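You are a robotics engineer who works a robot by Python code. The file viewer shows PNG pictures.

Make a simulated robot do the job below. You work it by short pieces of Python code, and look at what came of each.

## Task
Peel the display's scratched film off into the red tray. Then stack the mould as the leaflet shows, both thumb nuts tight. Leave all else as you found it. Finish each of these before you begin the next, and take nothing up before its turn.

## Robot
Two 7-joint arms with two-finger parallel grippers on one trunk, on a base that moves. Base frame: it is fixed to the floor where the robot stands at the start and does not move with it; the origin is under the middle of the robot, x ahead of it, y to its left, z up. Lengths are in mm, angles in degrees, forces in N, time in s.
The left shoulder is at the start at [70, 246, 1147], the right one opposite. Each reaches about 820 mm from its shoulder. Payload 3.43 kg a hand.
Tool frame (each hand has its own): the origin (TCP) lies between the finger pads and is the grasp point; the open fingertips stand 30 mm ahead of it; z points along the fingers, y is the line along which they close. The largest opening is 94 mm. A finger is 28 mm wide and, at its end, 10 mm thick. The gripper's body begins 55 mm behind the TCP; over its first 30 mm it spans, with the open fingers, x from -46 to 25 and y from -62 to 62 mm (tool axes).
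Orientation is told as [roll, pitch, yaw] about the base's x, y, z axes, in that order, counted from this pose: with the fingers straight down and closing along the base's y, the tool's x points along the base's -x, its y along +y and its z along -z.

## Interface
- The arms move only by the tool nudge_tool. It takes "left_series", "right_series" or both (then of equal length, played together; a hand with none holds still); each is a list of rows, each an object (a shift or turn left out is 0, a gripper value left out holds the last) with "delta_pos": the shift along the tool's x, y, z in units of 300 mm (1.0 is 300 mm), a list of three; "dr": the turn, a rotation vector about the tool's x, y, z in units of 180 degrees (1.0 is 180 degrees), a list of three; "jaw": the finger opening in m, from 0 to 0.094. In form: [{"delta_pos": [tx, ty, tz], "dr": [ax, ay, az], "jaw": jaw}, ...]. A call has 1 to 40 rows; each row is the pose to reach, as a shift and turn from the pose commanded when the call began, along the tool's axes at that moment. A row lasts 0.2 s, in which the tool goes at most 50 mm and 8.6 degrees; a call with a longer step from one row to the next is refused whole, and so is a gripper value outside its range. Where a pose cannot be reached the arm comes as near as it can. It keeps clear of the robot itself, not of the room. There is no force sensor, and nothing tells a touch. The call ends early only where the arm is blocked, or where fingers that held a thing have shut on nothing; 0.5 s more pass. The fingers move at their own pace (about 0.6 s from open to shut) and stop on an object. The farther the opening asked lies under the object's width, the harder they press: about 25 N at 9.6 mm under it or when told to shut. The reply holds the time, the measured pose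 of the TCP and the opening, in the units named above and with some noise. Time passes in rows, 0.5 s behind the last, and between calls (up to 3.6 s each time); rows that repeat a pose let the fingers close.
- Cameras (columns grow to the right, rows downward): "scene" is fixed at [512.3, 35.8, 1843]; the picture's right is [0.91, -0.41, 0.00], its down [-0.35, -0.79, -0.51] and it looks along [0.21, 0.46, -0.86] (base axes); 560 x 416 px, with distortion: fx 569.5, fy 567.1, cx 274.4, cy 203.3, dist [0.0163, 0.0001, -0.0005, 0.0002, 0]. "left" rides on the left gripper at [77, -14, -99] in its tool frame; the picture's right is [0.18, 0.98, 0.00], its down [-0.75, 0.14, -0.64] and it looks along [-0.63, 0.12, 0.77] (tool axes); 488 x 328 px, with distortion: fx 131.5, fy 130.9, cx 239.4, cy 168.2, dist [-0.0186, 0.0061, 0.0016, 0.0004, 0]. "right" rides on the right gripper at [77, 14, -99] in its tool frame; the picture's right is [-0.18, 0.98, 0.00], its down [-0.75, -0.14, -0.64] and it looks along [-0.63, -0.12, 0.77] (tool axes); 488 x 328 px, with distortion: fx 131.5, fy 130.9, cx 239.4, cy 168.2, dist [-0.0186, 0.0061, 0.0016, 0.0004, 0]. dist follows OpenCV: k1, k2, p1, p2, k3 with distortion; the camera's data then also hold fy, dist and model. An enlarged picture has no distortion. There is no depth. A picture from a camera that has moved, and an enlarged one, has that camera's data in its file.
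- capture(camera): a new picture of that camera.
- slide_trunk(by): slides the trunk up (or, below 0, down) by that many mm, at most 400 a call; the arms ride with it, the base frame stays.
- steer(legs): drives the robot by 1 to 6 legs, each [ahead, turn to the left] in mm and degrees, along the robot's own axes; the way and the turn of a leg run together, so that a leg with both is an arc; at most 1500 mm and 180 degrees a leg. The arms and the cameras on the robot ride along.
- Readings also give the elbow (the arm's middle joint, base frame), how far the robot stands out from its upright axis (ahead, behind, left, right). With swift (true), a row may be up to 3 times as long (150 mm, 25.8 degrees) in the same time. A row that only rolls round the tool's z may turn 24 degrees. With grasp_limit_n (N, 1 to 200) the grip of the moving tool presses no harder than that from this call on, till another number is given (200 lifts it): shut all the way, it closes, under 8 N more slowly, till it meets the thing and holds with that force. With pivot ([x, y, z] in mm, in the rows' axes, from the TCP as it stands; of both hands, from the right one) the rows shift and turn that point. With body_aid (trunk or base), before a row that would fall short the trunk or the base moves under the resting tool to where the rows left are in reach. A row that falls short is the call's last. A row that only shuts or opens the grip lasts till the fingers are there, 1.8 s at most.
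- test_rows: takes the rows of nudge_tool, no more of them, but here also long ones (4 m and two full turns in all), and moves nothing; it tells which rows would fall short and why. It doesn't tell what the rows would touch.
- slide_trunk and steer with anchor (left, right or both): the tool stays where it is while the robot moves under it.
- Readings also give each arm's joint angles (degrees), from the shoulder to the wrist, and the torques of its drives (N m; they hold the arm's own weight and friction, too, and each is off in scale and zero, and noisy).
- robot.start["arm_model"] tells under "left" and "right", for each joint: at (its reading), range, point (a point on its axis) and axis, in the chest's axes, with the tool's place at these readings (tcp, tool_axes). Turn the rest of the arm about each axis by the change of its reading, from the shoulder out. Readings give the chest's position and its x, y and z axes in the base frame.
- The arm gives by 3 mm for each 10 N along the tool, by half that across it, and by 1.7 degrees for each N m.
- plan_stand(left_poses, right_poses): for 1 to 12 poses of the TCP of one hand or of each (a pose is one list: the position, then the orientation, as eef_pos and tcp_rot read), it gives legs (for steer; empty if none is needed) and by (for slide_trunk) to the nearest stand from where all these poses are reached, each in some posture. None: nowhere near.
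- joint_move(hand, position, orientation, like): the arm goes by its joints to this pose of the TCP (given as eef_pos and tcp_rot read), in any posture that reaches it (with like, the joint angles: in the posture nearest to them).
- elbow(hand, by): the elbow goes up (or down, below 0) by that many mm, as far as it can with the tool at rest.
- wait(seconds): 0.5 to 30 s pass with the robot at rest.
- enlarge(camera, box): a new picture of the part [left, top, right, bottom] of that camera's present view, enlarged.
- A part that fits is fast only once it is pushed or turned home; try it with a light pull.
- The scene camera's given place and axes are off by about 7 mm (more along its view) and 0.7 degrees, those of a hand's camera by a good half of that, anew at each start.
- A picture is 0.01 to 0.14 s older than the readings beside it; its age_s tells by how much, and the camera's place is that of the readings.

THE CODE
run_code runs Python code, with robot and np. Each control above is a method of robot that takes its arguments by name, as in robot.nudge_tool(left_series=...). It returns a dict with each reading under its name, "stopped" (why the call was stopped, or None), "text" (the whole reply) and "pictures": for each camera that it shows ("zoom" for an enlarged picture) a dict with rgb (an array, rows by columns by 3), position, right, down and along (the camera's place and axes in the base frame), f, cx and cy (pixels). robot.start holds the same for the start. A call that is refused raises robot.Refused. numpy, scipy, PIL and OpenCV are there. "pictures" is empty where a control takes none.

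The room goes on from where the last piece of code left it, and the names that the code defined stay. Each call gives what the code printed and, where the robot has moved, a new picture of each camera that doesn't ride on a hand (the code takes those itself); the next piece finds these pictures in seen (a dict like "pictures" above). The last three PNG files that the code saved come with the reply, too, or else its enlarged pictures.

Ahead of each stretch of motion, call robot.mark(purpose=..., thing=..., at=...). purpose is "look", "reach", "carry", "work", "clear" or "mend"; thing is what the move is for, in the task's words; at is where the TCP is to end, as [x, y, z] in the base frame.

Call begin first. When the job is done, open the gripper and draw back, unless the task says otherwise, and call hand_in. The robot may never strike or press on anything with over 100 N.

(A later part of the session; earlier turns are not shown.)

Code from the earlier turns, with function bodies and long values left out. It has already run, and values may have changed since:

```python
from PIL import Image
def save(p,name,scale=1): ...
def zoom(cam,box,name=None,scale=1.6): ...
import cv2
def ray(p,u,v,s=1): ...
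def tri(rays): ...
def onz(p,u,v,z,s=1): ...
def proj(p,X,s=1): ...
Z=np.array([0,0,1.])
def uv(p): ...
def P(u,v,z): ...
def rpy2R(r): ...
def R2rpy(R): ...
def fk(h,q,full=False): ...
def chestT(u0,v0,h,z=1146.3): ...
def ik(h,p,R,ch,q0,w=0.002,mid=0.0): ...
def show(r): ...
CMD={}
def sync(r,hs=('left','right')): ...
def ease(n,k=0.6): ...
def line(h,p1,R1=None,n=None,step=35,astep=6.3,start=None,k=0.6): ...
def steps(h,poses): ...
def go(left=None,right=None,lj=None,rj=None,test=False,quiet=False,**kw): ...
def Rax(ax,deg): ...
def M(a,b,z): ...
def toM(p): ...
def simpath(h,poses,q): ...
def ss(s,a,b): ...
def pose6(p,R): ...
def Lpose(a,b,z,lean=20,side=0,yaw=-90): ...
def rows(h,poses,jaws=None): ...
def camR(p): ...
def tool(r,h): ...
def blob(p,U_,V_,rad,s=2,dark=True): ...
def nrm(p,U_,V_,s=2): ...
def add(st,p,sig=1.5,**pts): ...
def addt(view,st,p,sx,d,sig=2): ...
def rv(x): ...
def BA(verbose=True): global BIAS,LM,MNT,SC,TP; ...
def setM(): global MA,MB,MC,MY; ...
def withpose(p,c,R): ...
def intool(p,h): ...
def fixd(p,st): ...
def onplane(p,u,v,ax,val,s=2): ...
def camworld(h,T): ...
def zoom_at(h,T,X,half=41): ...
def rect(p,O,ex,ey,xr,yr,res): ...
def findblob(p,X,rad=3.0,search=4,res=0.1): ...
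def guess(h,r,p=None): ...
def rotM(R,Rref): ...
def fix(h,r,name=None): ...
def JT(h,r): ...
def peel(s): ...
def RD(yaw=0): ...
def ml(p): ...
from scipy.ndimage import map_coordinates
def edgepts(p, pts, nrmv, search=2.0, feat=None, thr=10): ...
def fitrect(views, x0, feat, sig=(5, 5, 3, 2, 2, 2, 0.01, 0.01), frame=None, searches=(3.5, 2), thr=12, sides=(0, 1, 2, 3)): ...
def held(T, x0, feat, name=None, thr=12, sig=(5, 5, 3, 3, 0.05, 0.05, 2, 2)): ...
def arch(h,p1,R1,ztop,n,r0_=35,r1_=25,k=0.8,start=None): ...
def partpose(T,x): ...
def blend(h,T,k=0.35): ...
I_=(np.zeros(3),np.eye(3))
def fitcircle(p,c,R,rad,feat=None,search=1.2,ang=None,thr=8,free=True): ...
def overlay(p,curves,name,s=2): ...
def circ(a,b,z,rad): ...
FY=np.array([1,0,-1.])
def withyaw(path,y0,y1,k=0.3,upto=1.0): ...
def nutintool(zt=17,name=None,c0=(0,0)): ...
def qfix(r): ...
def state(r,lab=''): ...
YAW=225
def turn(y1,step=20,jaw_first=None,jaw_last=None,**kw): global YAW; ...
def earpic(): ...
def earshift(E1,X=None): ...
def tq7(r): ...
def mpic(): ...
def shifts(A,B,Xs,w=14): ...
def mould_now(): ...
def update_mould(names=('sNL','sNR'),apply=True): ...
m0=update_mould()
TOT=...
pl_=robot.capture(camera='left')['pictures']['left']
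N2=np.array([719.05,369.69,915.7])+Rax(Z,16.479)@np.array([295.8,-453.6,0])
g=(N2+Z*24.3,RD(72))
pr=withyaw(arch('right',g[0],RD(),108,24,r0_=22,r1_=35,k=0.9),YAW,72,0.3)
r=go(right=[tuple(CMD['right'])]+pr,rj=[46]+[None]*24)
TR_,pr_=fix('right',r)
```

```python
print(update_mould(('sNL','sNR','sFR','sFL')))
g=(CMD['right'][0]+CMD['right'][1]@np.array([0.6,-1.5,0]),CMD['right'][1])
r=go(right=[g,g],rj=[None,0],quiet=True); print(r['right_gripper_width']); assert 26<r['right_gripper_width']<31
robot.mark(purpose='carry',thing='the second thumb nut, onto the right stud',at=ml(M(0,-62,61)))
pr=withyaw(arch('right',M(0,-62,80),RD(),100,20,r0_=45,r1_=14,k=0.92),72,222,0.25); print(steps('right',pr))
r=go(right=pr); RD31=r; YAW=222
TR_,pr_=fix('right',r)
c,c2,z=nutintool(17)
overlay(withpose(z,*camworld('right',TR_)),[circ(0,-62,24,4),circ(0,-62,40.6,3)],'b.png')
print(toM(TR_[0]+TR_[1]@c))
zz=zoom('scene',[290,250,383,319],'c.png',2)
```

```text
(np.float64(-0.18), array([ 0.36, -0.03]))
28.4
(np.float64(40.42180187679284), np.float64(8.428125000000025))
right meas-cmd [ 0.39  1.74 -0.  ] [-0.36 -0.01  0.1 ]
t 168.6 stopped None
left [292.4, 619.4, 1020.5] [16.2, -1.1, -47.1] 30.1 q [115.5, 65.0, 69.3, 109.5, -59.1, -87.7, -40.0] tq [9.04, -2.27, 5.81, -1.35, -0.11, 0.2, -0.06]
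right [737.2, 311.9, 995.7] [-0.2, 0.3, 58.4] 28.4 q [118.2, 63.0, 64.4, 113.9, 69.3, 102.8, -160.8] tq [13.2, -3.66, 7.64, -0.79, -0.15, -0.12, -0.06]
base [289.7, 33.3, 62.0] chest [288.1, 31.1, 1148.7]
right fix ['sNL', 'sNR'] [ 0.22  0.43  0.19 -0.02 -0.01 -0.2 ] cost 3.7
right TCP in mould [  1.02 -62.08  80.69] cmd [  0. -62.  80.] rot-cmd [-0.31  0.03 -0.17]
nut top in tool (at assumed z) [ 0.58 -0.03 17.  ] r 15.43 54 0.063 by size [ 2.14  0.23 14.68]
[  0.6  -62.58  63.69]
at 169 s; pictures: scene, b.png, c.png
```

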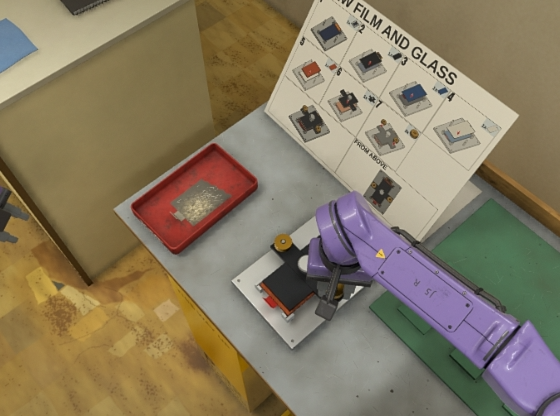

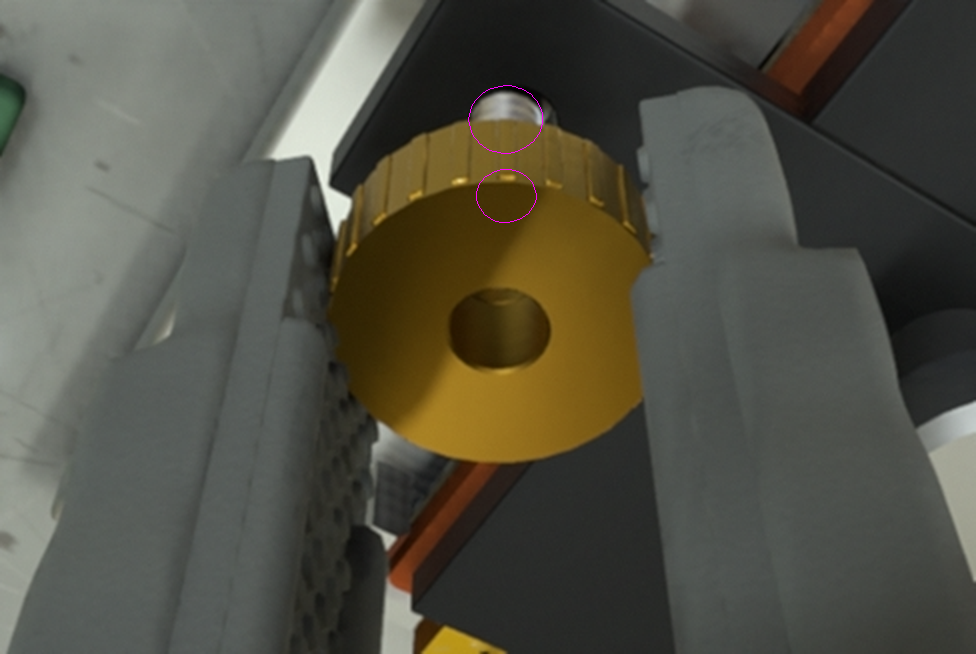

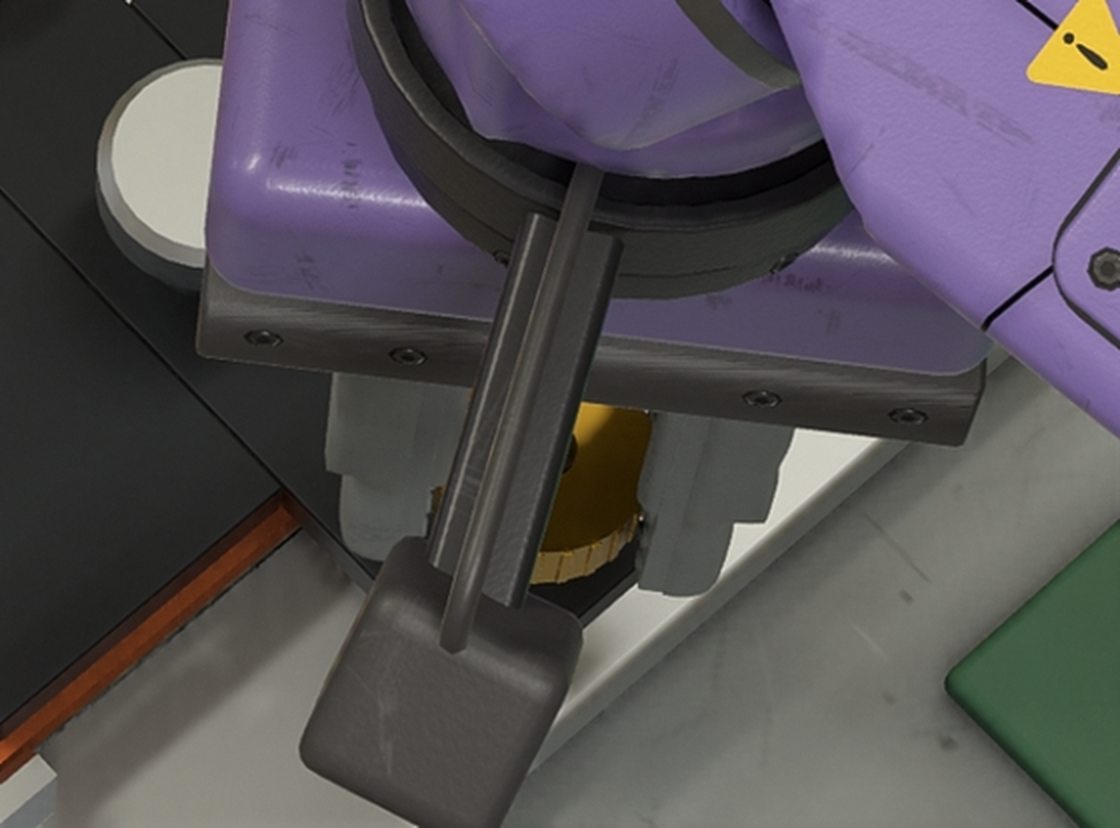

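```python
blend('right',TR_,0.6)
r=go(right=[(M(0.35,-61.7,z),RD(222)) for z in (77,74.5,72,69.5)],quiet=True); TR_,d=state(r)
assert d[2]<1.7
r=go(right=[(M(0.1,-61.9,z),RD(222)) for z in (66,63,61,59.9)],quiet=True); TR_,d=state(r)
assert 0.5<d[2]<3.2
robot.mark(purpose='work',thing='the second thumb nut (screw it down tight)',at=ml(M(0,-62,57)))
TOT2=0
for i in range(4):
    r=turn(-102,21.6); TOT2+=324; m=update_mould(); TR_,d=state(r,str(TOT2)); print(m)
    if abs(tq7(r))>0.16 or r['stopped']: break
    r=turn(222,23.2,jaw_first=42); TR_,d=state(r,'back'); blend('right',TR_,0.4)
    top=44.5-1.25*TOT2/360
    c,c2,z=nutintool(toM(TR_[0])[2]-top,'a.png')
    if np.hypot(*c[:2])>2: break
    g=(M(0,-62,top+16.5),RD(222))
    r=go(right=[g,g],rj=[None,0],quiet=True); TR_,d=state(r,'grip')
c,c2,zg=nutintool(16.7,'b.png'); zz=zoom('scene',[240,205,380,330],'c.png',2)
```

```text
TCP [  0.43 -61.12  69.98] dev [0.08 0.58 0.48] rot [ 0.27 -0.01 -0.01] nfix 2 w 28.4 j7 -159.6 tq [12.48, -3.24, 7.86, -0.79, -0.03, -0.17, 0.06]
 TCP [  0.36 -61.66  61.66] dev [0.26 0.24 1.76] rot [ 0.2  -0.07  0.08] nfix 2 w 28.4 j7 -159.0 tq [10.59, -3.49, 5.93, -1.14, 0.14, -0.15, -0.01]
324 TCP [  0.   -61.44  60.62] dev [-0.26  0.35  0.72] rot [ 0.15 -0.15  0.49] nfix 3 w 28.4 j7 159.6 tq [11.5, -0.32, 8.03, 0.14, 0.12, -0.02, 0.05]
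(np.float64(-0.23), array([ 0.3 , -0.16]))
back TCP [ -0.08 -61.27  59.83] dev [-0.34  0.52 -0.07] rot [0.13 0.24 0.17] nfix 2 w 42.4 j7 -159.1 tq [13.13, -3.63, 6.81, -0.76, -0.09, 0.01, -0.05]
nut top in tool (at assumed z) [ 0.09 -0.66 16.46] r 15.47 48 0.081 by size [ 1.87 -0.35 13.84]
grip TCP [  0.19 -61.71  59.8 ] dev [ 0.19  0.29 -0.07] rot [ 0.09 -0.02  0.  ] nfix 2 w 28.8 j7 -158.9 tq [12.91, -3.66, 7.24, -1.09, 0.08, -0.03, -0.07]
648 TCP [ -0.13 -61.68  58.51] dev [-0.17  0.43 -1.36] rot [ 0.17 -0.16 -0.21] nfix 3 w 28.8 j7 160.2 tq [12.83, 0.42, 8.4, 0.28, 0.2, 0.24, 0.04]
(np.float64(-0.24), array([ 0.23, -0.06]))
back TCP [ -0.39 -61.51  59.1 ] dev [-0.43  0.6  -0.78] rot [-0.02 -0.38  0.07] nfix 2 w 41.9 j7 -158.6 tq [12.81, -3.2, 7.89, -1.37, -0.01, -0.08, -0.08]
nut top in tool (at assumed z) [-0.18 -0.46 16.85] r 15.43 52 0.081 by size [ 1.41 -0.19 14.51]
grip TCP [  0.12 -61.98  58.25] dev [ 0.12  0.02 -0.5 ] rot [ 0.26 -0.02  0.07] nfix 2 w 29.2 j7 -158.7 tq [11.6, -2.56, 7.03, -0.65, 0.3, 0.13, 0.05]
972 TCP [ -0.07 -61.7   57.4 ] dev [-0.06  0.31 -1.35] rot [-0.09  0.04 -0.  ] nfix 3 w 29.2 j7 160.1 tq [13.09, 1.23, 8.99, -0.76, -0.62, -0.03, 0.06]
(np.float64(-0.24), array([ 0.23, -0.05]))
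back TCP [ -0.1  -61.81  58.61] dev [-0.1   0.2  -0.14] rot [ 0.2   0.02 -0.05] nfix 2 w 41.9 j7 -158.7 tq [12.23, -3.41, 7.32, -1.03, -0.17, -0.15, -0.07]
nut top in tool (at assumed z) [-0.16 -0.21 17.48] r 15.42 51 0.063 by size [ 1.37  0.04 15.22]
grip TCP [ -0.06 -62.02  57.89] dev [-0.06 -0.02  0.26] rot [ 0.28 -0.07  0.09] nfix 2 w 29.1 j7 -158.6 tq [11.47, -2.94, 5.92, 0.04, 0.31, 0.23, 0.04]
1296 TCP [ -0.05 -61.85  56.79] dev [-0.07  0.12 -0.84] rot [-0.06  0.1   0.14] nfix 3 w 29.1 j7 159.7 tq [13.68, 0.51, 8.83, -0.17, -0.45, -0.22, -0.03]
(np.float64(-0.25), array([ 0.23, -0.08]))
back TCP [  0.21 -61.74  58.07] dev [0.19 0.23 0.44] rot [0.31 0.03 0.02] nfix 2 w 42.1 j7 -158.8 tq [12.06, -2.59, 6.88, -1.05, -0.1, -0.14, 0.01]
nut top in tool (at assumed z) [ 0.41 -0.11 18.07] r 15.38 51 0.064 by size [ 1.71  0.11 16.13]
grip TCP [  0.09 -61.89  57.33] dev [0.09 0.11 0.83] rot [ 0.14  0.06 -0.08] nfix 2 w 28.3 j7 -158.7 tq [11.27, -2.88, 5.98, -0.31, 0.27, 0.26, -0.05]
nut top in tool (at assumed z) [ 0.65  0.1  16.7 ] r 15.35 51 0.074 by size [ 1.79  0.29 15.  ]
at 203 s; pictures: scene, a.png, b.png, c.png
```

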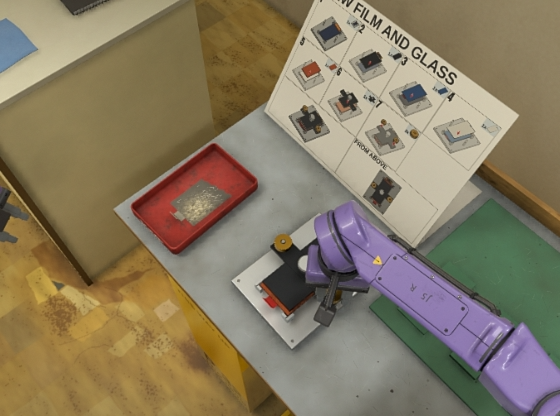

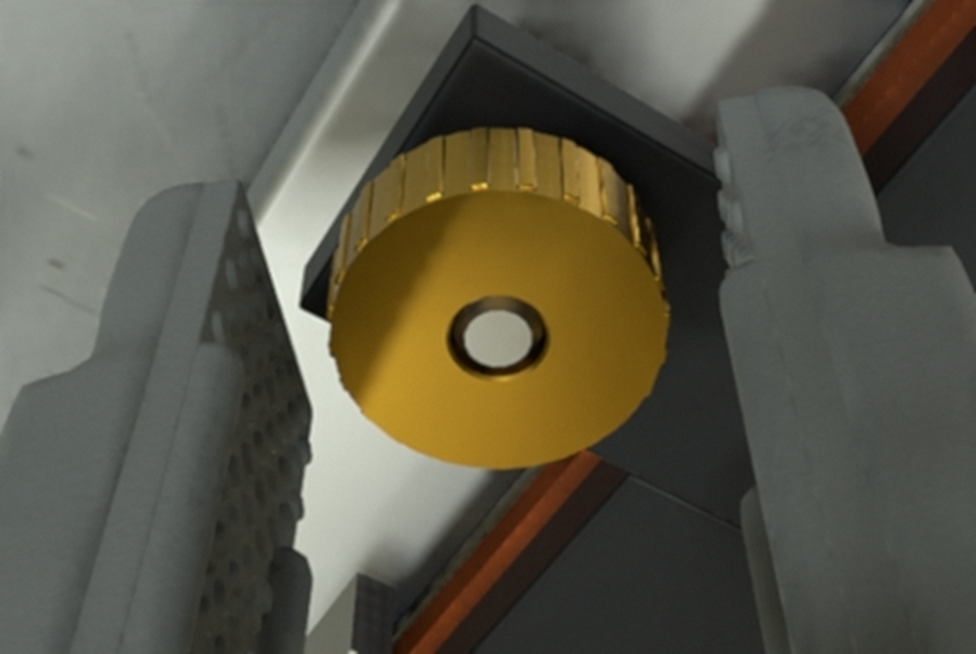

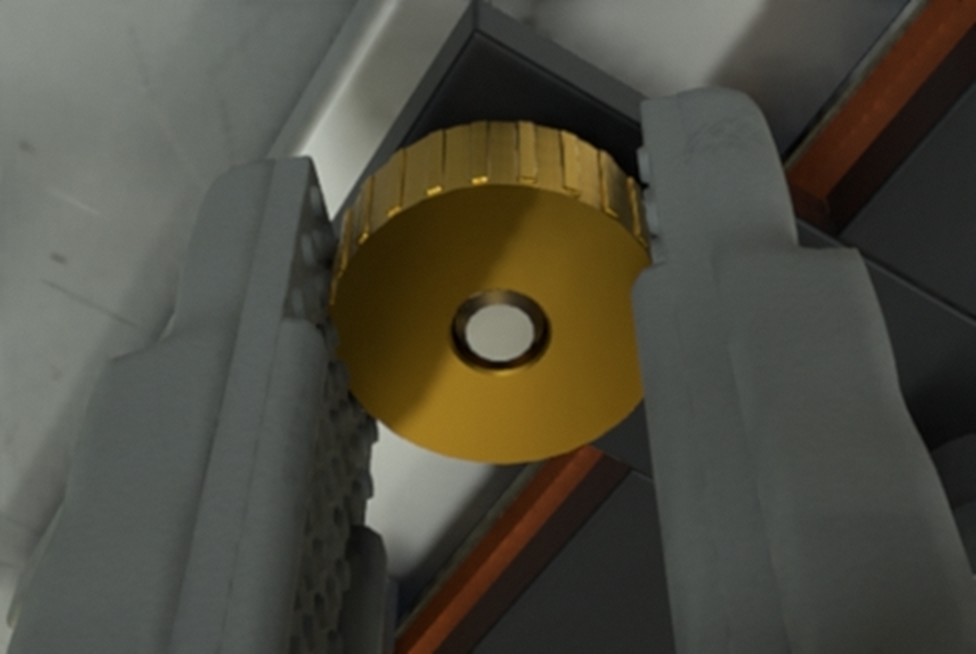

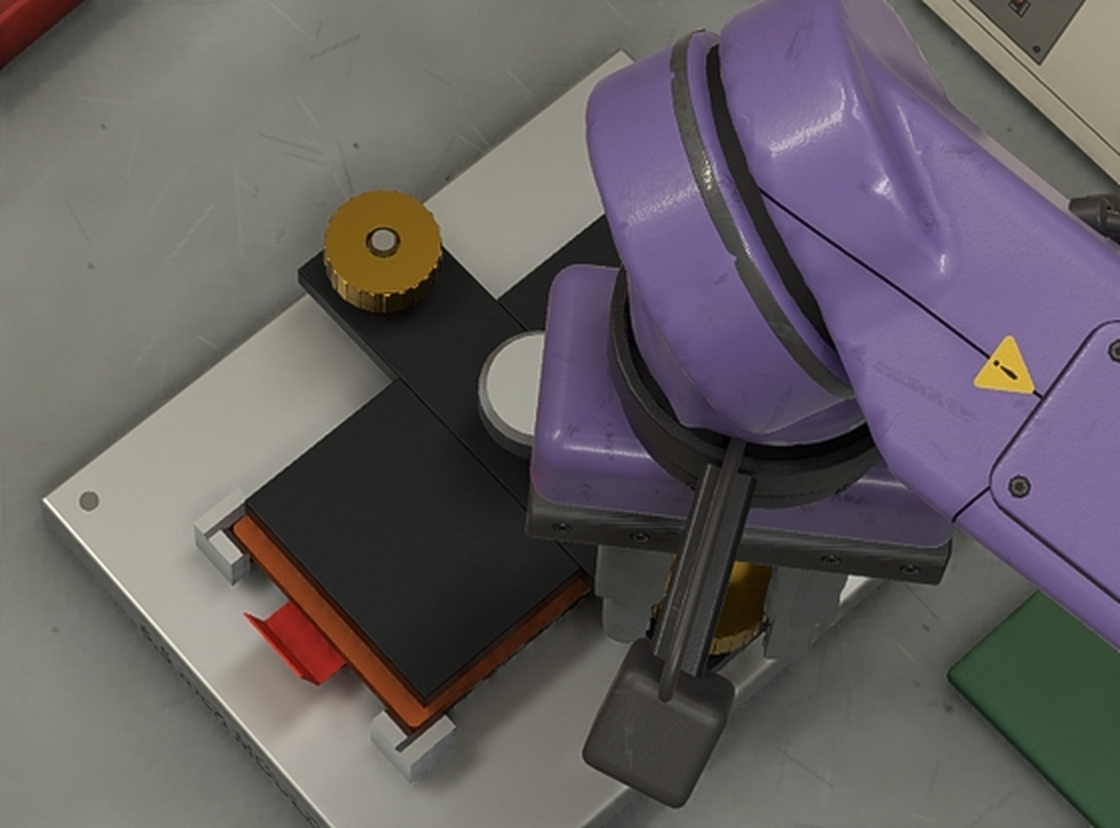

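```python
def ribphase(zt=17):
    z=zoom_at('right',I_,[[0,0,zt]]); q=intool(z,'right')
    c,rad,k,e=fitcircle(q,np.array([0,0,zt],float),np.eye(3),15.1,FY,search=3,ang=np.r_[np.arange(-60,61,4),np.arange(120,241,4)])
    t=np.radians(np.arange(-45,45,0.25)); g=z['rgb'].astype(float).mean(2); prof=0
    for dz in (3,5,7):
        w=proj(q,c+np.stack([15.2*np.cos(t),15.2*np.sin(t),0*t+dz],1)); prof=prof+map_coordinates(g,[w[:,1],w[:,0]],order=1)
    return z
m0=update_mould()
for dy in (70,30,25,20,20,15,15,15,15,15,15,15):
    r=turn(YAW-dy,13); TOT2+=dy; m=update_mould(); TR_,d=state(r,str(TOT2)); print(m)
    if abs(tq7(r))>0.16 or m is None or abs(m[0]-m0[0])>0.4 or r['stopped']: break
c,c2,z=nutintool(16.7,'b.png'); zz=zoom('scene',[240,205,380,330],'c.png',2)
```

```text
1366 TCP [  0.12 -62.24  57.4 ] dev [ 0.13 -0.29  0.9 ] rot [0.12 0.07 0.2 ] nfix 2 w 28.3 j7 -89.4 tq [10.97, -2.87, 6.64, -0.66, 0.04, -0.05, 0.09]
(np.float64(-0.25), array([ 0.25, -0.12]))
1396 TCP [  0.11 -62.37  57.22] dev [ 0.13 -0.39  0.72] rot [0.27 0.04 0.07] nfix 3 w 28.3 j7 -59.7 tq [10.63, -1.12, 6.66, -0.69, -0.37, -0.05, 0.09]
(np.float64(-0.24), array([ 0.25, -0.1 ]))
1421 TCP [  0.28 -62.26  56.91] dev [ 0.29 -0.29  0.41] rot [-0.03  0.28  0.2 ] nfix 2 w 28.3 j7 -35.3 tq [11.03, -0.54, 6.65, -1.25, -0.5, 0.04, 0.04]
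(np.float64(-0.24), array([ 0.24, -0.11]))
1441 TCP [ -0.   -62.37  56.92] dev [ 0.01 -0.4   0.42] rot [0.04 0.16 0.22] nfix 3 w 28.3 j7 -15.8 tq [10.61, -1.32, 6.46, -0.41, -0.15, -0.02, 0.09]
(np.float64(-0.24), array([ 0.25, -0.11]))
1461 TCP [ -0.19 -62.28  56.88] dev [-0.18 -0.31  0.38] rot [0.08 0.07 0.31] nfix 2 w 28.3 j7 4.0 tq [10.62, -0.18, 6.84, -0.96, -0.27, 0.12, 0.12]
(np.float64(-0.24), array([ 0.25, -0.11]))
1476 TCP [ -0.29 -62.18  56.8 ] dev [-0.28 -0.22  0.3 ] rot [0.02 0.02 0.26] nfix 2 w 28.3 j7 19.0 tq [11.11, -1.88, 6.07, -0.47, -0.02, 0.07, 0.09]
(np.float64(-0.24), array([ 0.25, -0.12]))
1491 TCP [ -0.44 -62.12  56.81] dev [-0.42 -0.16  0.31] rot [ 0.05 -0.05  0.45] nfix 2 w 28.3 j7 33.8 tq [11.39, -1.15, 7.37, -0.16, 0.22, 0.39, 0.17]
(np.float64(-0.24), array([ 0.25, -0.12]))
nut top in tool (at assumed z) [ 0.41  0.08 16.7 ] r 15.02 56 0.057 by size [-0.1  -0.01 17.45]
at 210 s; pictures: scene, b.png, c.png
```

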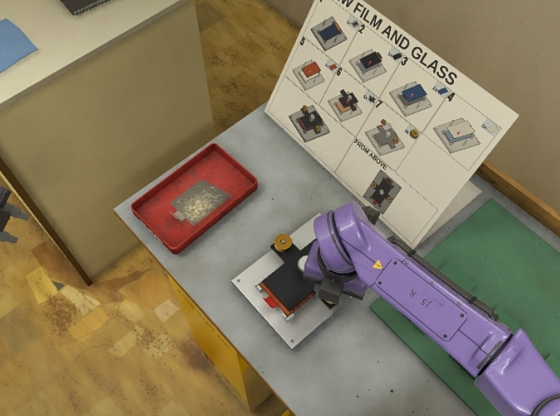

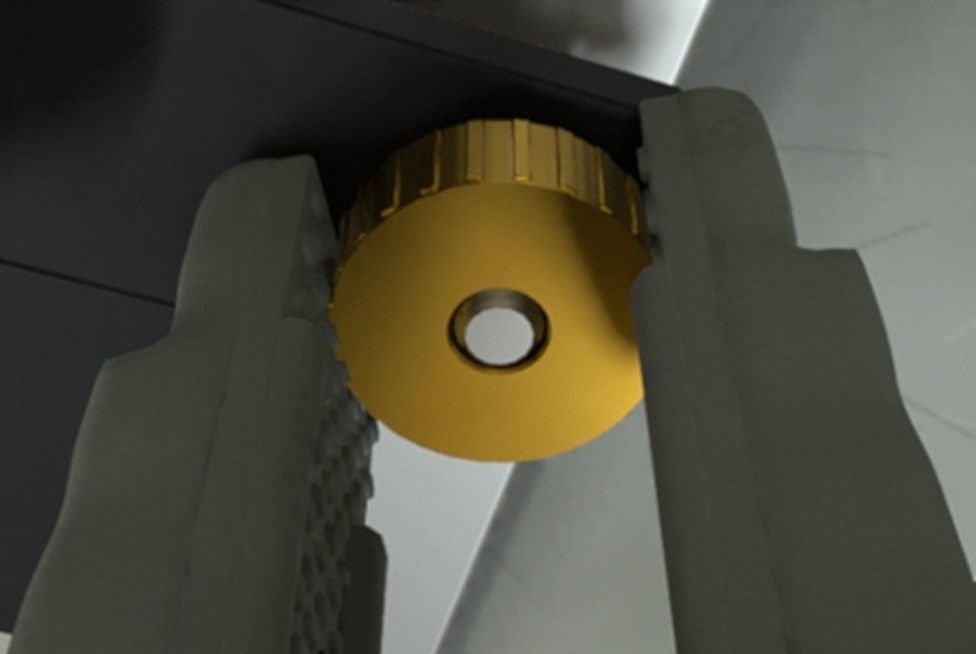

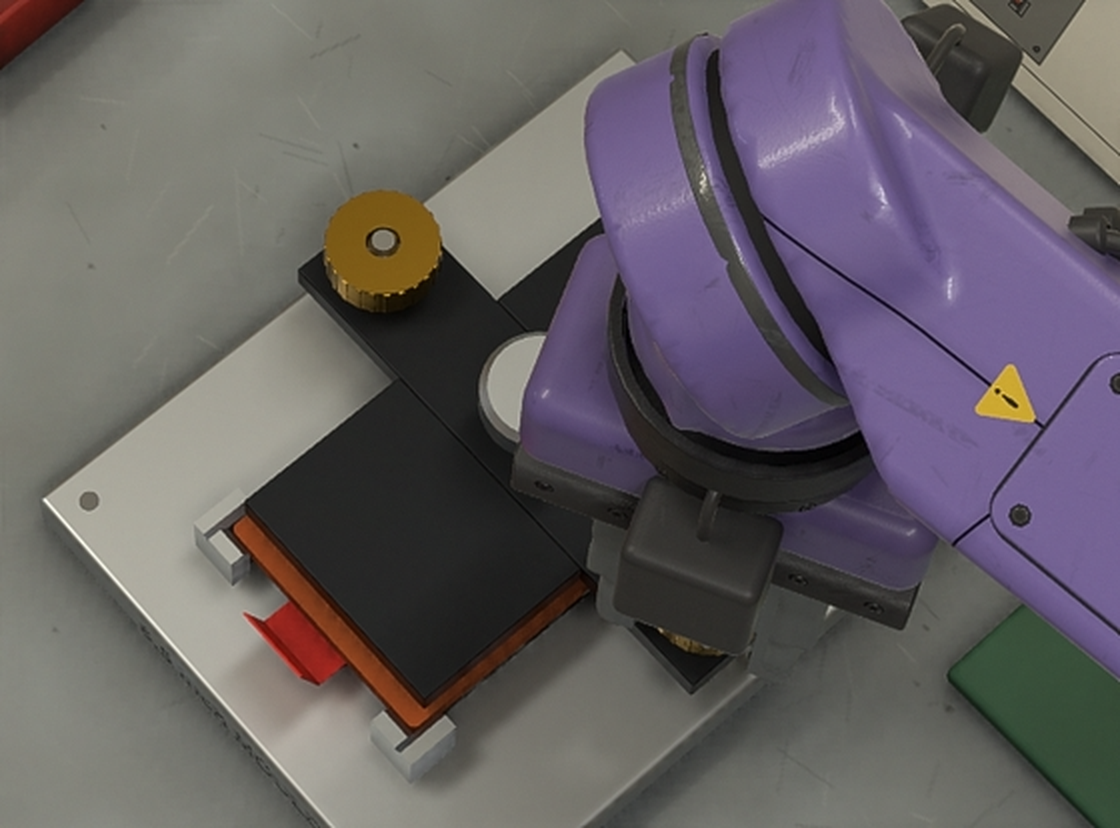

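```python
def ribstrip(zt=17.3):
    z=zoom_at('right',I_,[[0,0,zt]]); q=intool(z,'right')
    c,rad,k,e=fitcircle(q,np.array([0,0,zt],float),np.eye(3),15.1,FY,search=3,ang=np.r_[np.arange(-60,61,4),np.arange(120,241,4)])
    t=np.radians(np.arange(-50,50,0.125)); dz=np.arange(10,-2,-0.2); T_,D_=np.meshgrid(t,dz)
    w=proj(q,c+np.stack([15.3*np.cos(T_),15.3*np.sin(T_),D_],-1).reshape(-1,3)).astype(np.float32).reshape(*T_.shape,2)
    return cv2.remap(z['rgb'],w[...,0],w[...,1],cv2.INTER_CUBIC)
STR=[ribstrip()]
for dy in (11,11,11,11,11,11):
    r=turn(YAW-dy,6); TOT2+=dy; m=update_mould(); TR_,d=state(r,str(TOT2)); print(m); STR.append(ribstrip())
    if abs(tq7(r))>0.4 or m is None or abs(m[0]-m0[0])>0.5 or r['stopped']: break
Image.fromarray(np.vstack(STR)).save('a.png')
c,c2,z=nutintool(16.7,'b.png'); zz=zoom('scene',[240,205,380,330],'c.png',2)
```

```text
1502 TCP [ -0.45 -62.13  56.78] dev [-0.44 -0.17  0.28] rot [ 0.1  -0.11  0.48] nfix 4 w 28.3 j7 44.6 tq [12.09, -0.8, 7.45, -1.64, -0.33, 0.13, 0.19]
(np.float64(-0.24), array([ 0.25, -0.12]))
1513 TCP [ -0.53 -61.96  56.83] dev [-0.52 -0.01  0.33] rot [ 0.01 -0.12  0.45] nfix 4 w 28.3 j7 55.1 tq [12.25, -0.59, 7.53, -0.59, -0.11, -0.01, 0.21]
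(np.float64(-0.24), array([ 0.25, -0.12]))
1524 TCP [ -0.38 -61.9   56.81] dev [-0.37  0.06  0.31] rot [-0.01 -0.1   0.66] nfix 3 w 28.3 j7 65.8 tq [11.71, -0.84, 7.68, -0.47, -0.06, -0.09, 0.21]
(np.float64(-0.24), array([ 0.25, -0.12]))
1535 TCP [ -0.31 -61.83  56.63] dev [-0.3   0.13  0.13] rot [-0.   -0.11  0.6 ] nfix 2 w 28.3 j7 76.6 tq [11.94, -0.75, 7.72, -0.71, -0.05, -0.03, 0.26]
(np.float64(-0.24), array([ 0.25, -0.12]))
1546 TCP [ -0.39 -61.83  56.51] dev [-0.36  0.13  0.01] rot [-0.01 -0.11  0.58] nfix 2 w 28.3 j7 87.5 tq [12.06, -0.86, 7.61, -0.78, -0.05, 0.04, 0.38]
(np.float64(-0.24), array([ 0.26, -0.11]))
1557 TCP [ -0.17 -61.86  56.55] dev [-0.16  0.09  0.05] rot [ 0.01 -0.1   0.9 ] nfix 3 w 28.4 j7 98.0 tq [11.59, 0.24, 7.18, -0.21, 0.13, 0.62, 0.42]
(np.float64(-0.25), array([ 0.25, -0.12]))
nut top in tool (at assumed z) [-0.02  0.04 16.7 ] r 15.13 61 0.056 by size [ 0.04  0.05 16.61]
at 215 s; pictures: scene, a.png, b.png, c.png
```

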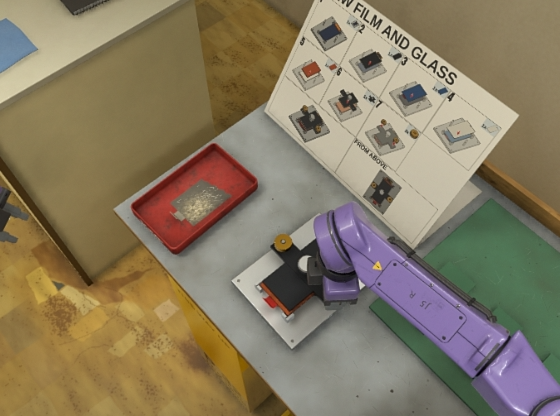

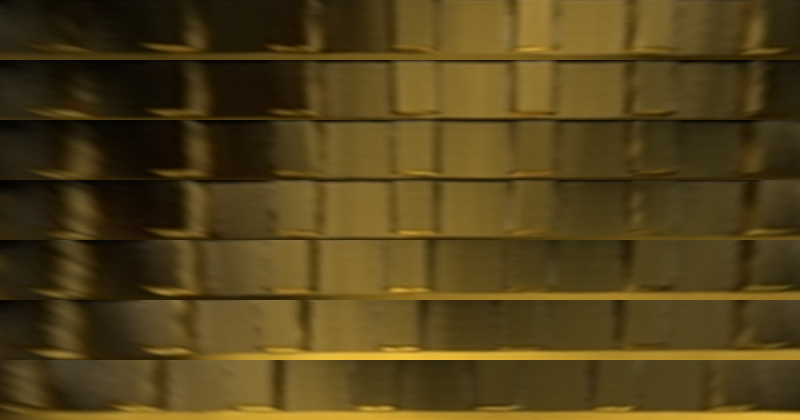

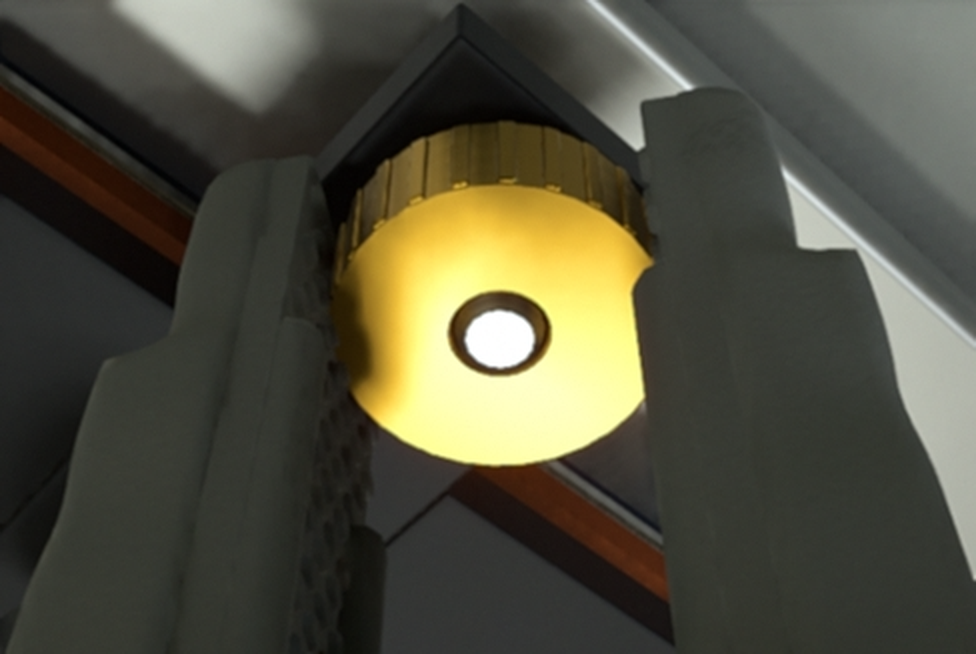

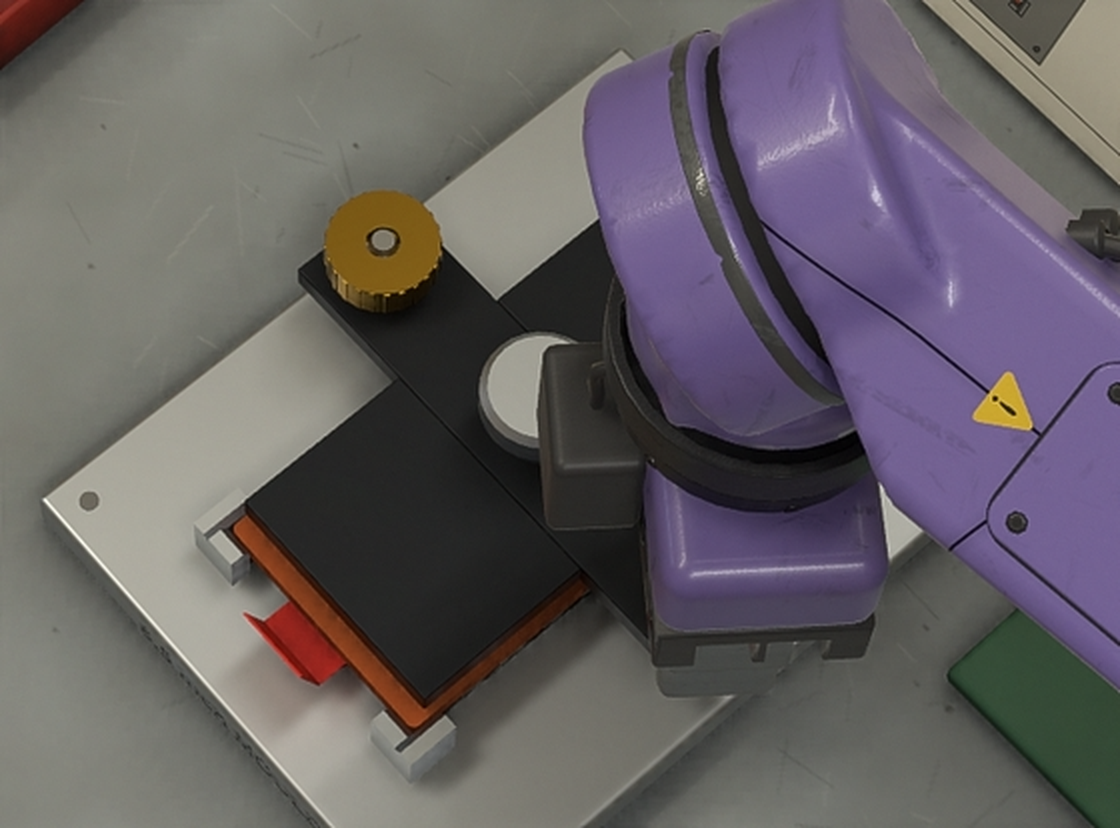

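```python
STR=[ribstrip()]
for dy in (10,10):
    r=turn(YAW-dy,5); TOT2+=dy; m=update_mould(); TR_,d=state(r,str(TOT2)); print(m); STR.append(ribstrip())
    if abs(tq7(r))>0.62 or m is None or abs(m[0]-m0[0])>0.5 or r['stopped']: break
Image.fromarray(np.vstack(STR)).save('a.png')
c,c2,z=nutintool(16.7,'b.png'); zz=zoom('scene',[240,205,380,330],'c.png',2)
```

```text
1567 TCP [  0.54 -62.58  56.37] dev [ 0.54 -0.62 -0.13] rot [ 0.08 -0.09  0.14] nfix 3 w 29.0 j7 108.5 tq [11.38, -0.83, 7.3, 0.22, 0.29, 0.33, 0.18]
(np.float64(-0.25), array([ 0.25, -0.13]))
1577 TCP [  0.29 -62.35  56.29] dev [ 0.28 -0.41 -0.21] rot [-0.31  0.06  0.19] nfix 3 w 28.9 j7 118.0 tq [11.95, -0.88, 7.33, -0.27, -0.12, -0.01, 0.12]
(np.float64(-0.25), array([ 0.25, -0.14]))
nut top in tool (at assumed z) [-0.59 -0.01 16.7 ] r 15.41 56 0.068 by size [ 0.87  0.22 14.58]
at 217 s; pictures: scene, a.png, b.png, c.png
```

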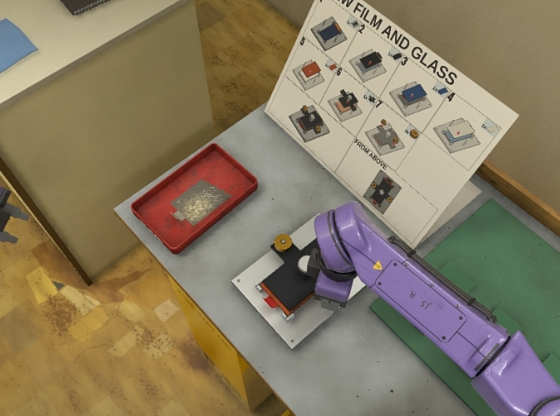

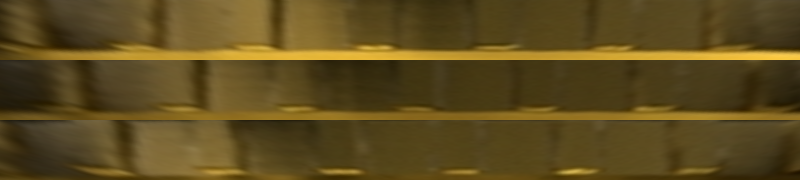

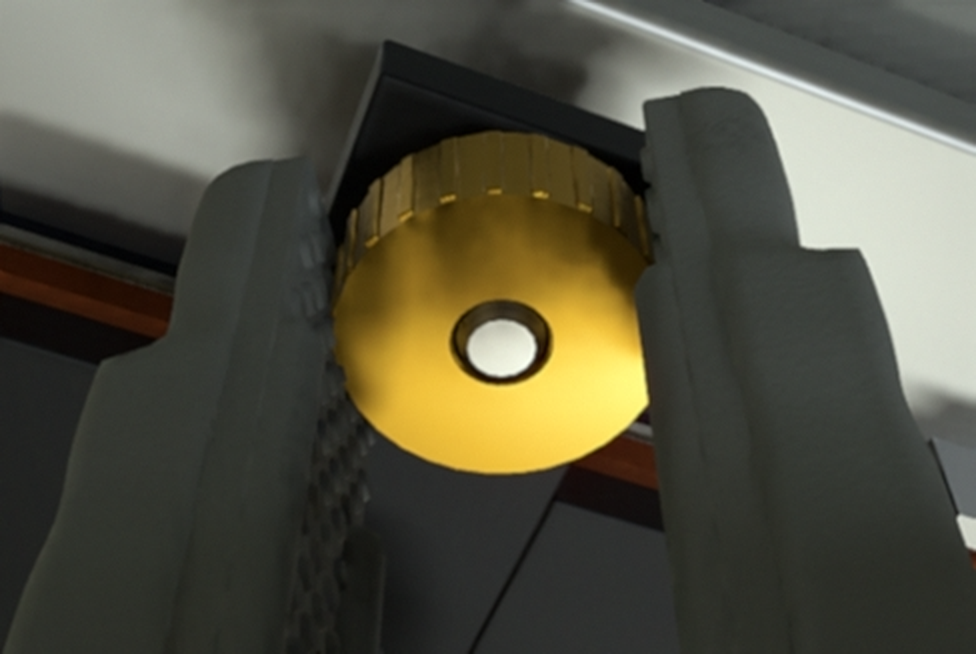

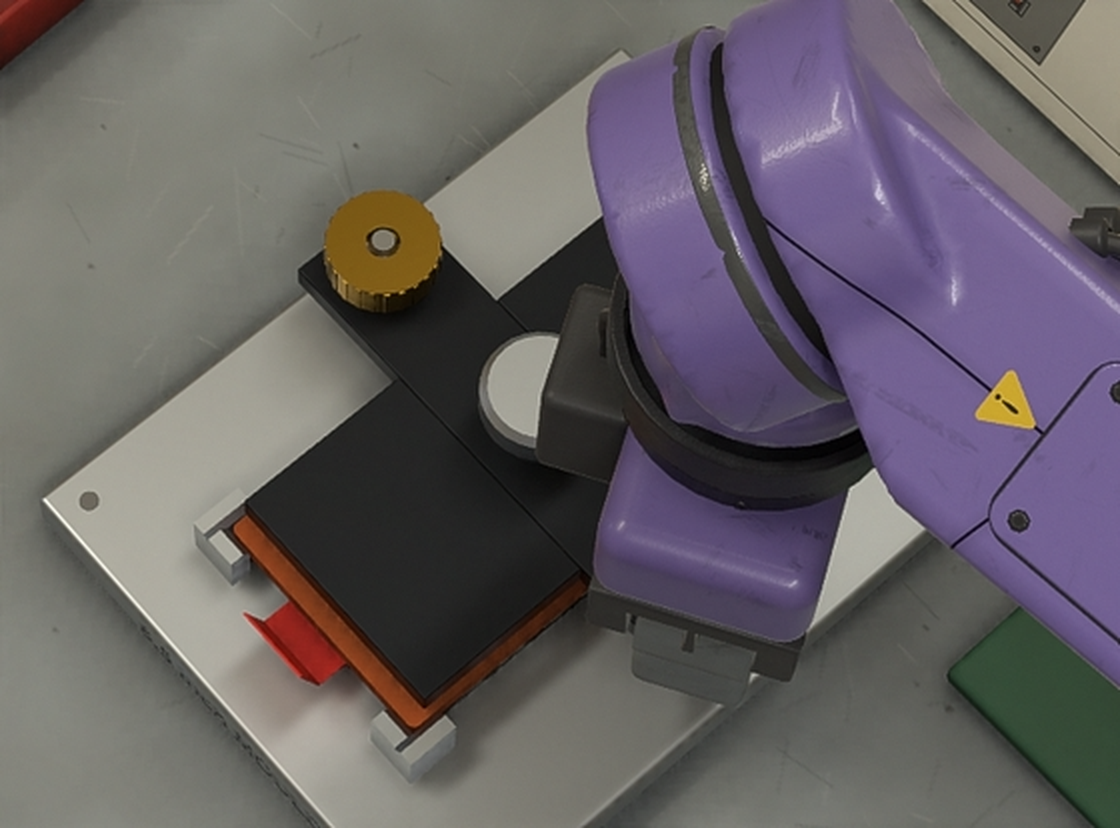

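```python
robot.mark(purpose='reach',thing='the first thumb nut',at=ml(M(0,62,56)))
pr=withyaw(arch('right',M(0,62,56),RD(),100,13,r0_=14,r1_=14,k=0.8),YAW,35,0.3); print(steps('right',pr)); print(np.array([toM(p) for p,_ in pr]))
r=go(right=[tuple(CMD['right'])]+pr,rj=[42]+[None]*len(pr),quiet=True); YAW=35
TR_,d=state(r,'at'); blend('right',TR_,0.5); c,c2,z=nutintool(toM(TR_[0])[2]-39.1)
assert np.hypot(*c[:2])<2.5
g=(M(0,62,55.8),RD(35))
r=go(right=[g,g],rj=[None,0],quiet=True); TR_,d=state(r,'grip')
robot.mark(purpose='work',thing='the first thumb nut (tighten it)',at=ml(g[0]))
STR=[ribstrip()]; m0=update_mould()
for dy in (11,11,11):
    r=turn(YAW-dy,6); TOT+=dy; m=update_mould(); TR_,d=state(r,str(TOT)); print(m); STR.append(ribstrip())
    if m is None or abs(m[0]-m0[0])>0.6 or r['stopped']: break
Image.fromarray(np.vstack(STR)).save('a.png')
c,c2,z=nutintool(16.7,'b.png'); zz=zoom('scene',[240,205,380,330],'c.png',2)
```

```text
(np.float64(20.831947179634003), np.float64(8.308966772872067))
[[  0.   -61.94  62.09]
 [  0.   -61.94  72.34]
 [  0.   -61.92  86.4 ]
 [  0.   -48.99  95.87]
 [  0.   -30.11  98.88]
 [  0.    -9.73  99.9 ]
 [  0.    11.1  100.  ]
 [  0.    31.5   99.56]
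 [  0.    50.37  96.61]
 [ -0.    62.    85.9 ]
 [ -0.    62.    71.84]
 [ -0.    62.    61.59]
 [ -0.    62.    56.  ]]
at TCP [-0.33 61.61 54.52] dev [-0.33 -0.39 -1.48] rot [-0.05  0.16 -0.15] nfix 2 w 42.1 j7 27.6 tq [17.42, -1.09, 7.75, -0.94, -0.15, -0.22, 0.01]
nut top in tool (at assumed z) [ 0.13 -0.34 15.42] r 15.08 61 0.037 by size [-0.09 -0.37 15.75]
grip TCP [-0.23 62.11 54.7 ] dev [-0.23  0.11 -1.1 ] rot [-0.03  0.11  0.03] nfix 2 w 28.4 j7 27.6 tq [17.84, 1.55, 8.12, -1.47, -0.53, -0.16, -0.1]
1580 TCP [ 0.6  62.5  55.33] dev [ 0.76  0.38 -0.47] rot [0.07 0.29 0.55] nfix 2 w 29.2 j7 37.5 tq [17.44, 1.74, 8.26, -1.44, -0.52, 0.21, 0.19]
(np.float64(-0.31), array([ 0.37, -0.22]))
1591 TCP [ 0.79 62.52 55.34] dev [ 0.95  0.41 -0.46] rot [-0.11  0.04  0.18] nfix 2 w 28.7 j7 48.7 tq [16.97, -0.05, 8.04, -0.6, -0.21, 0.25, 0.04]
(np.float64(-0.31), array([ 0.37, -0.22]))
1602 TCP [ 1.06 62.09 55.57] dev [ 1.21 -0.02 -0.23] rot [-0.    0.01  0.68] nfix 3 w 28.6 j7 58.7 tq [17.55, 0.47, 8.24, -0.58, -0.02, 0.21, 0.33]
(np.float64(-0.31), array([ 0.36, -0.22]))
nut top in tool (at assumed z) [-1.6 -0.2 16.7] r 15.17 54 0.055 by size [-1.34 -0.16 16.32]
at 224 s; pictures: scene, a.png, b.png, c.png
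```

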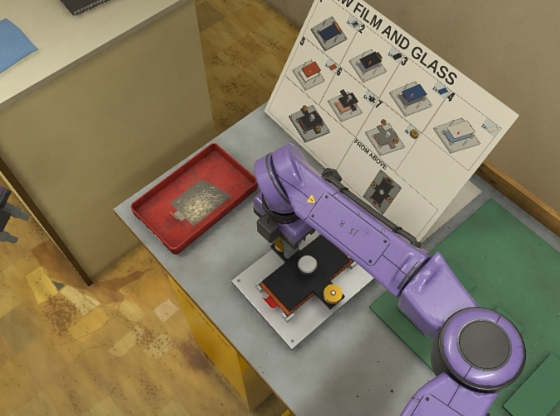

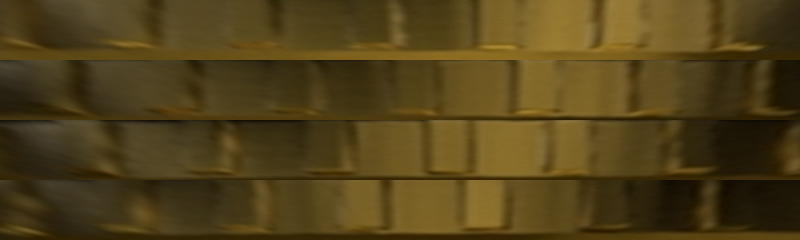

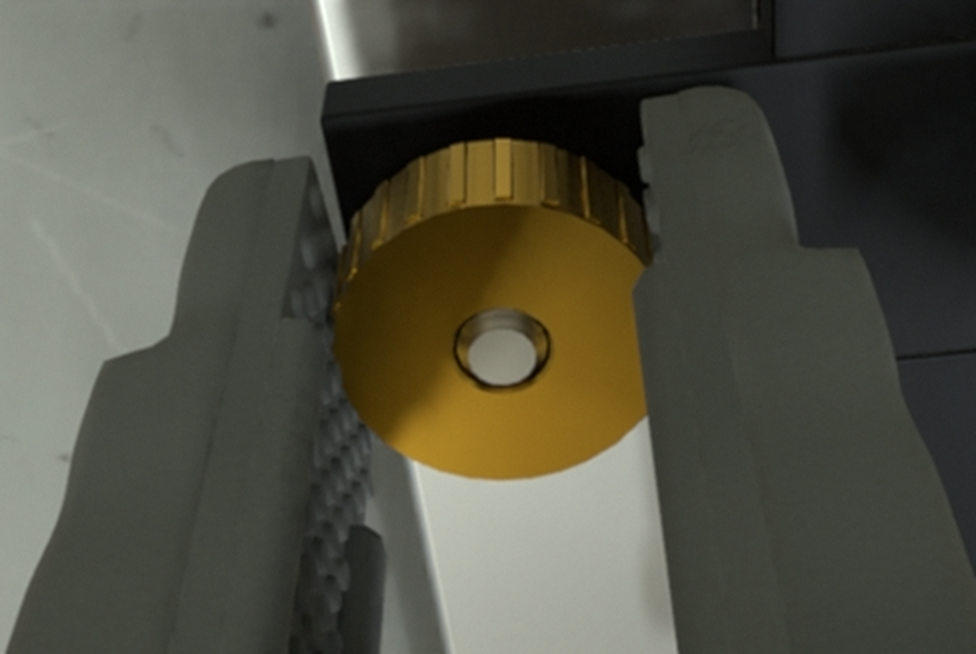

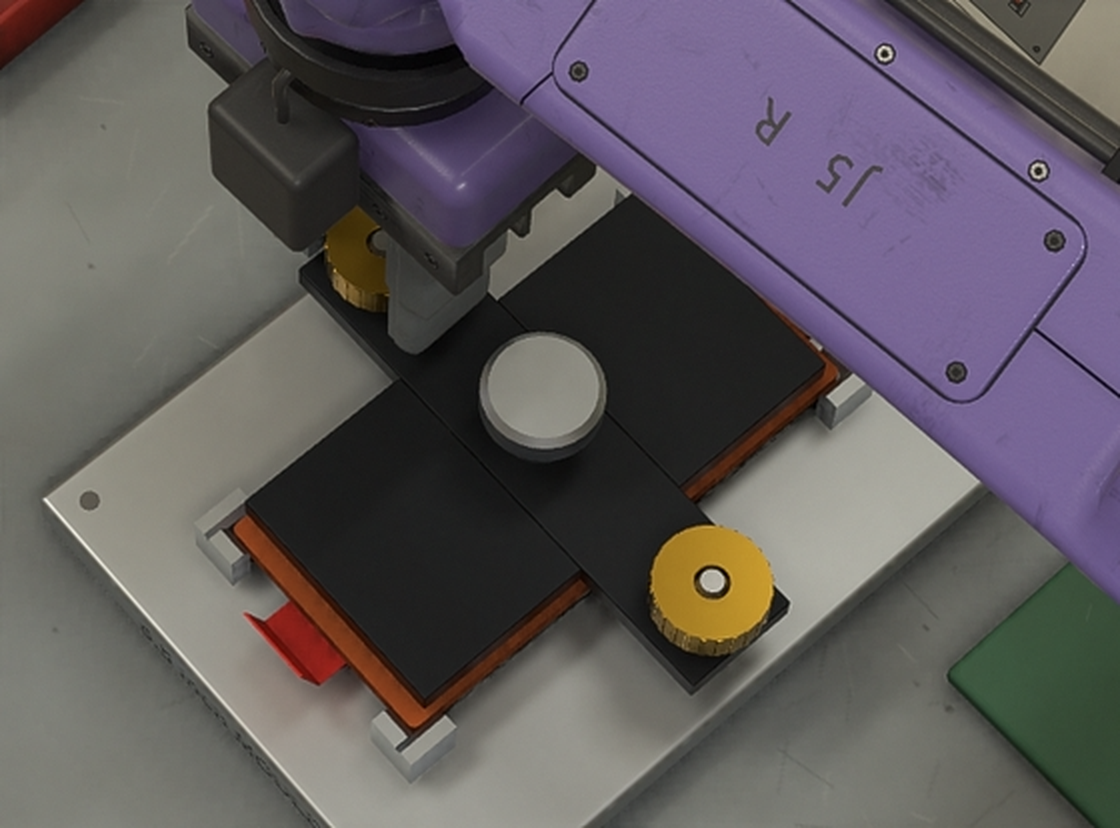

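```python
end=M(-10,-150,190)
robot.mark(purpose='clear',thing='the stacked mould',at=ml(end))
p0=toM(CMD['right'][0]); Rc=CMD['right'][1]
pr=[tuple(CMD['right'])]+[(M(*q),Rc) for q in [(p0[0],p0[1],66),(p0[0],p0[1],88),(0,56,116),(-1,36,144),(-3,4,166),(-5,-34,180),(-7,-74,187),(-9,-110,190),(-10,-137,190),(-10,-150,190)]]
r=go(right=pr,rj=[50]+[None]*3+[94]*7)
TR_,pr_=fix('right',r)
print(update_mould(('sNL','sNR','sFL')))
zoom('scene',[225,205,390,355],'a.png',2)
save(zoom_at('right',TR_,[M(90,45,15),M(90,-45,0),M(-95,40,25),M(-95,-45,0),M(0,-80,20)]),'b.png',2)
zoom('scene',[100,110,290,270],'c.png',2)
```

```text
right meas-cmd [-0.76  1.29  3.1 ] [0.09 0.03 0.17]
t 227.4 stopped None
left [292.6, 619.6, 1019.1] [16.3, -1.1, -47.3] 30.1 q [115.5, 65.0, 69.4, 109.5, -59.0, -87.8, -40.0] tq [9.11, -2.52, 5.72, -1.25, -0.12, 0.22, -0.04]
right [750.8, 223.9, 1108.8] [-0.1, 0.0, -161.6] 94.0 q [127.0, 78.5, 77.6, 121.6, 58.6, 135.1, 38.3] tq [8.21, -5.95, 6.54, -1.69, 0.0, -0.17, 0.07]
base [289.7, 33.3, 62.0] chest [286.3, 30.5, 1147.1]
right fix ['sNL', 'sFL', 'sFR', 'sNR'] [-0.33 -0.59 -0.56 -0.   -0.04 -0.02] cost 1.2
right TCP in mould [ -11.12 -150.1   191.71] cmd [ -10. -150.  190.] rot-cmd [ 0.11 -0.05  0.11]
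(np.float64(-0.32), array([ 0.32, -0.25]))
at 227 s; pictures: scene, a.png, b.png, c.png
```

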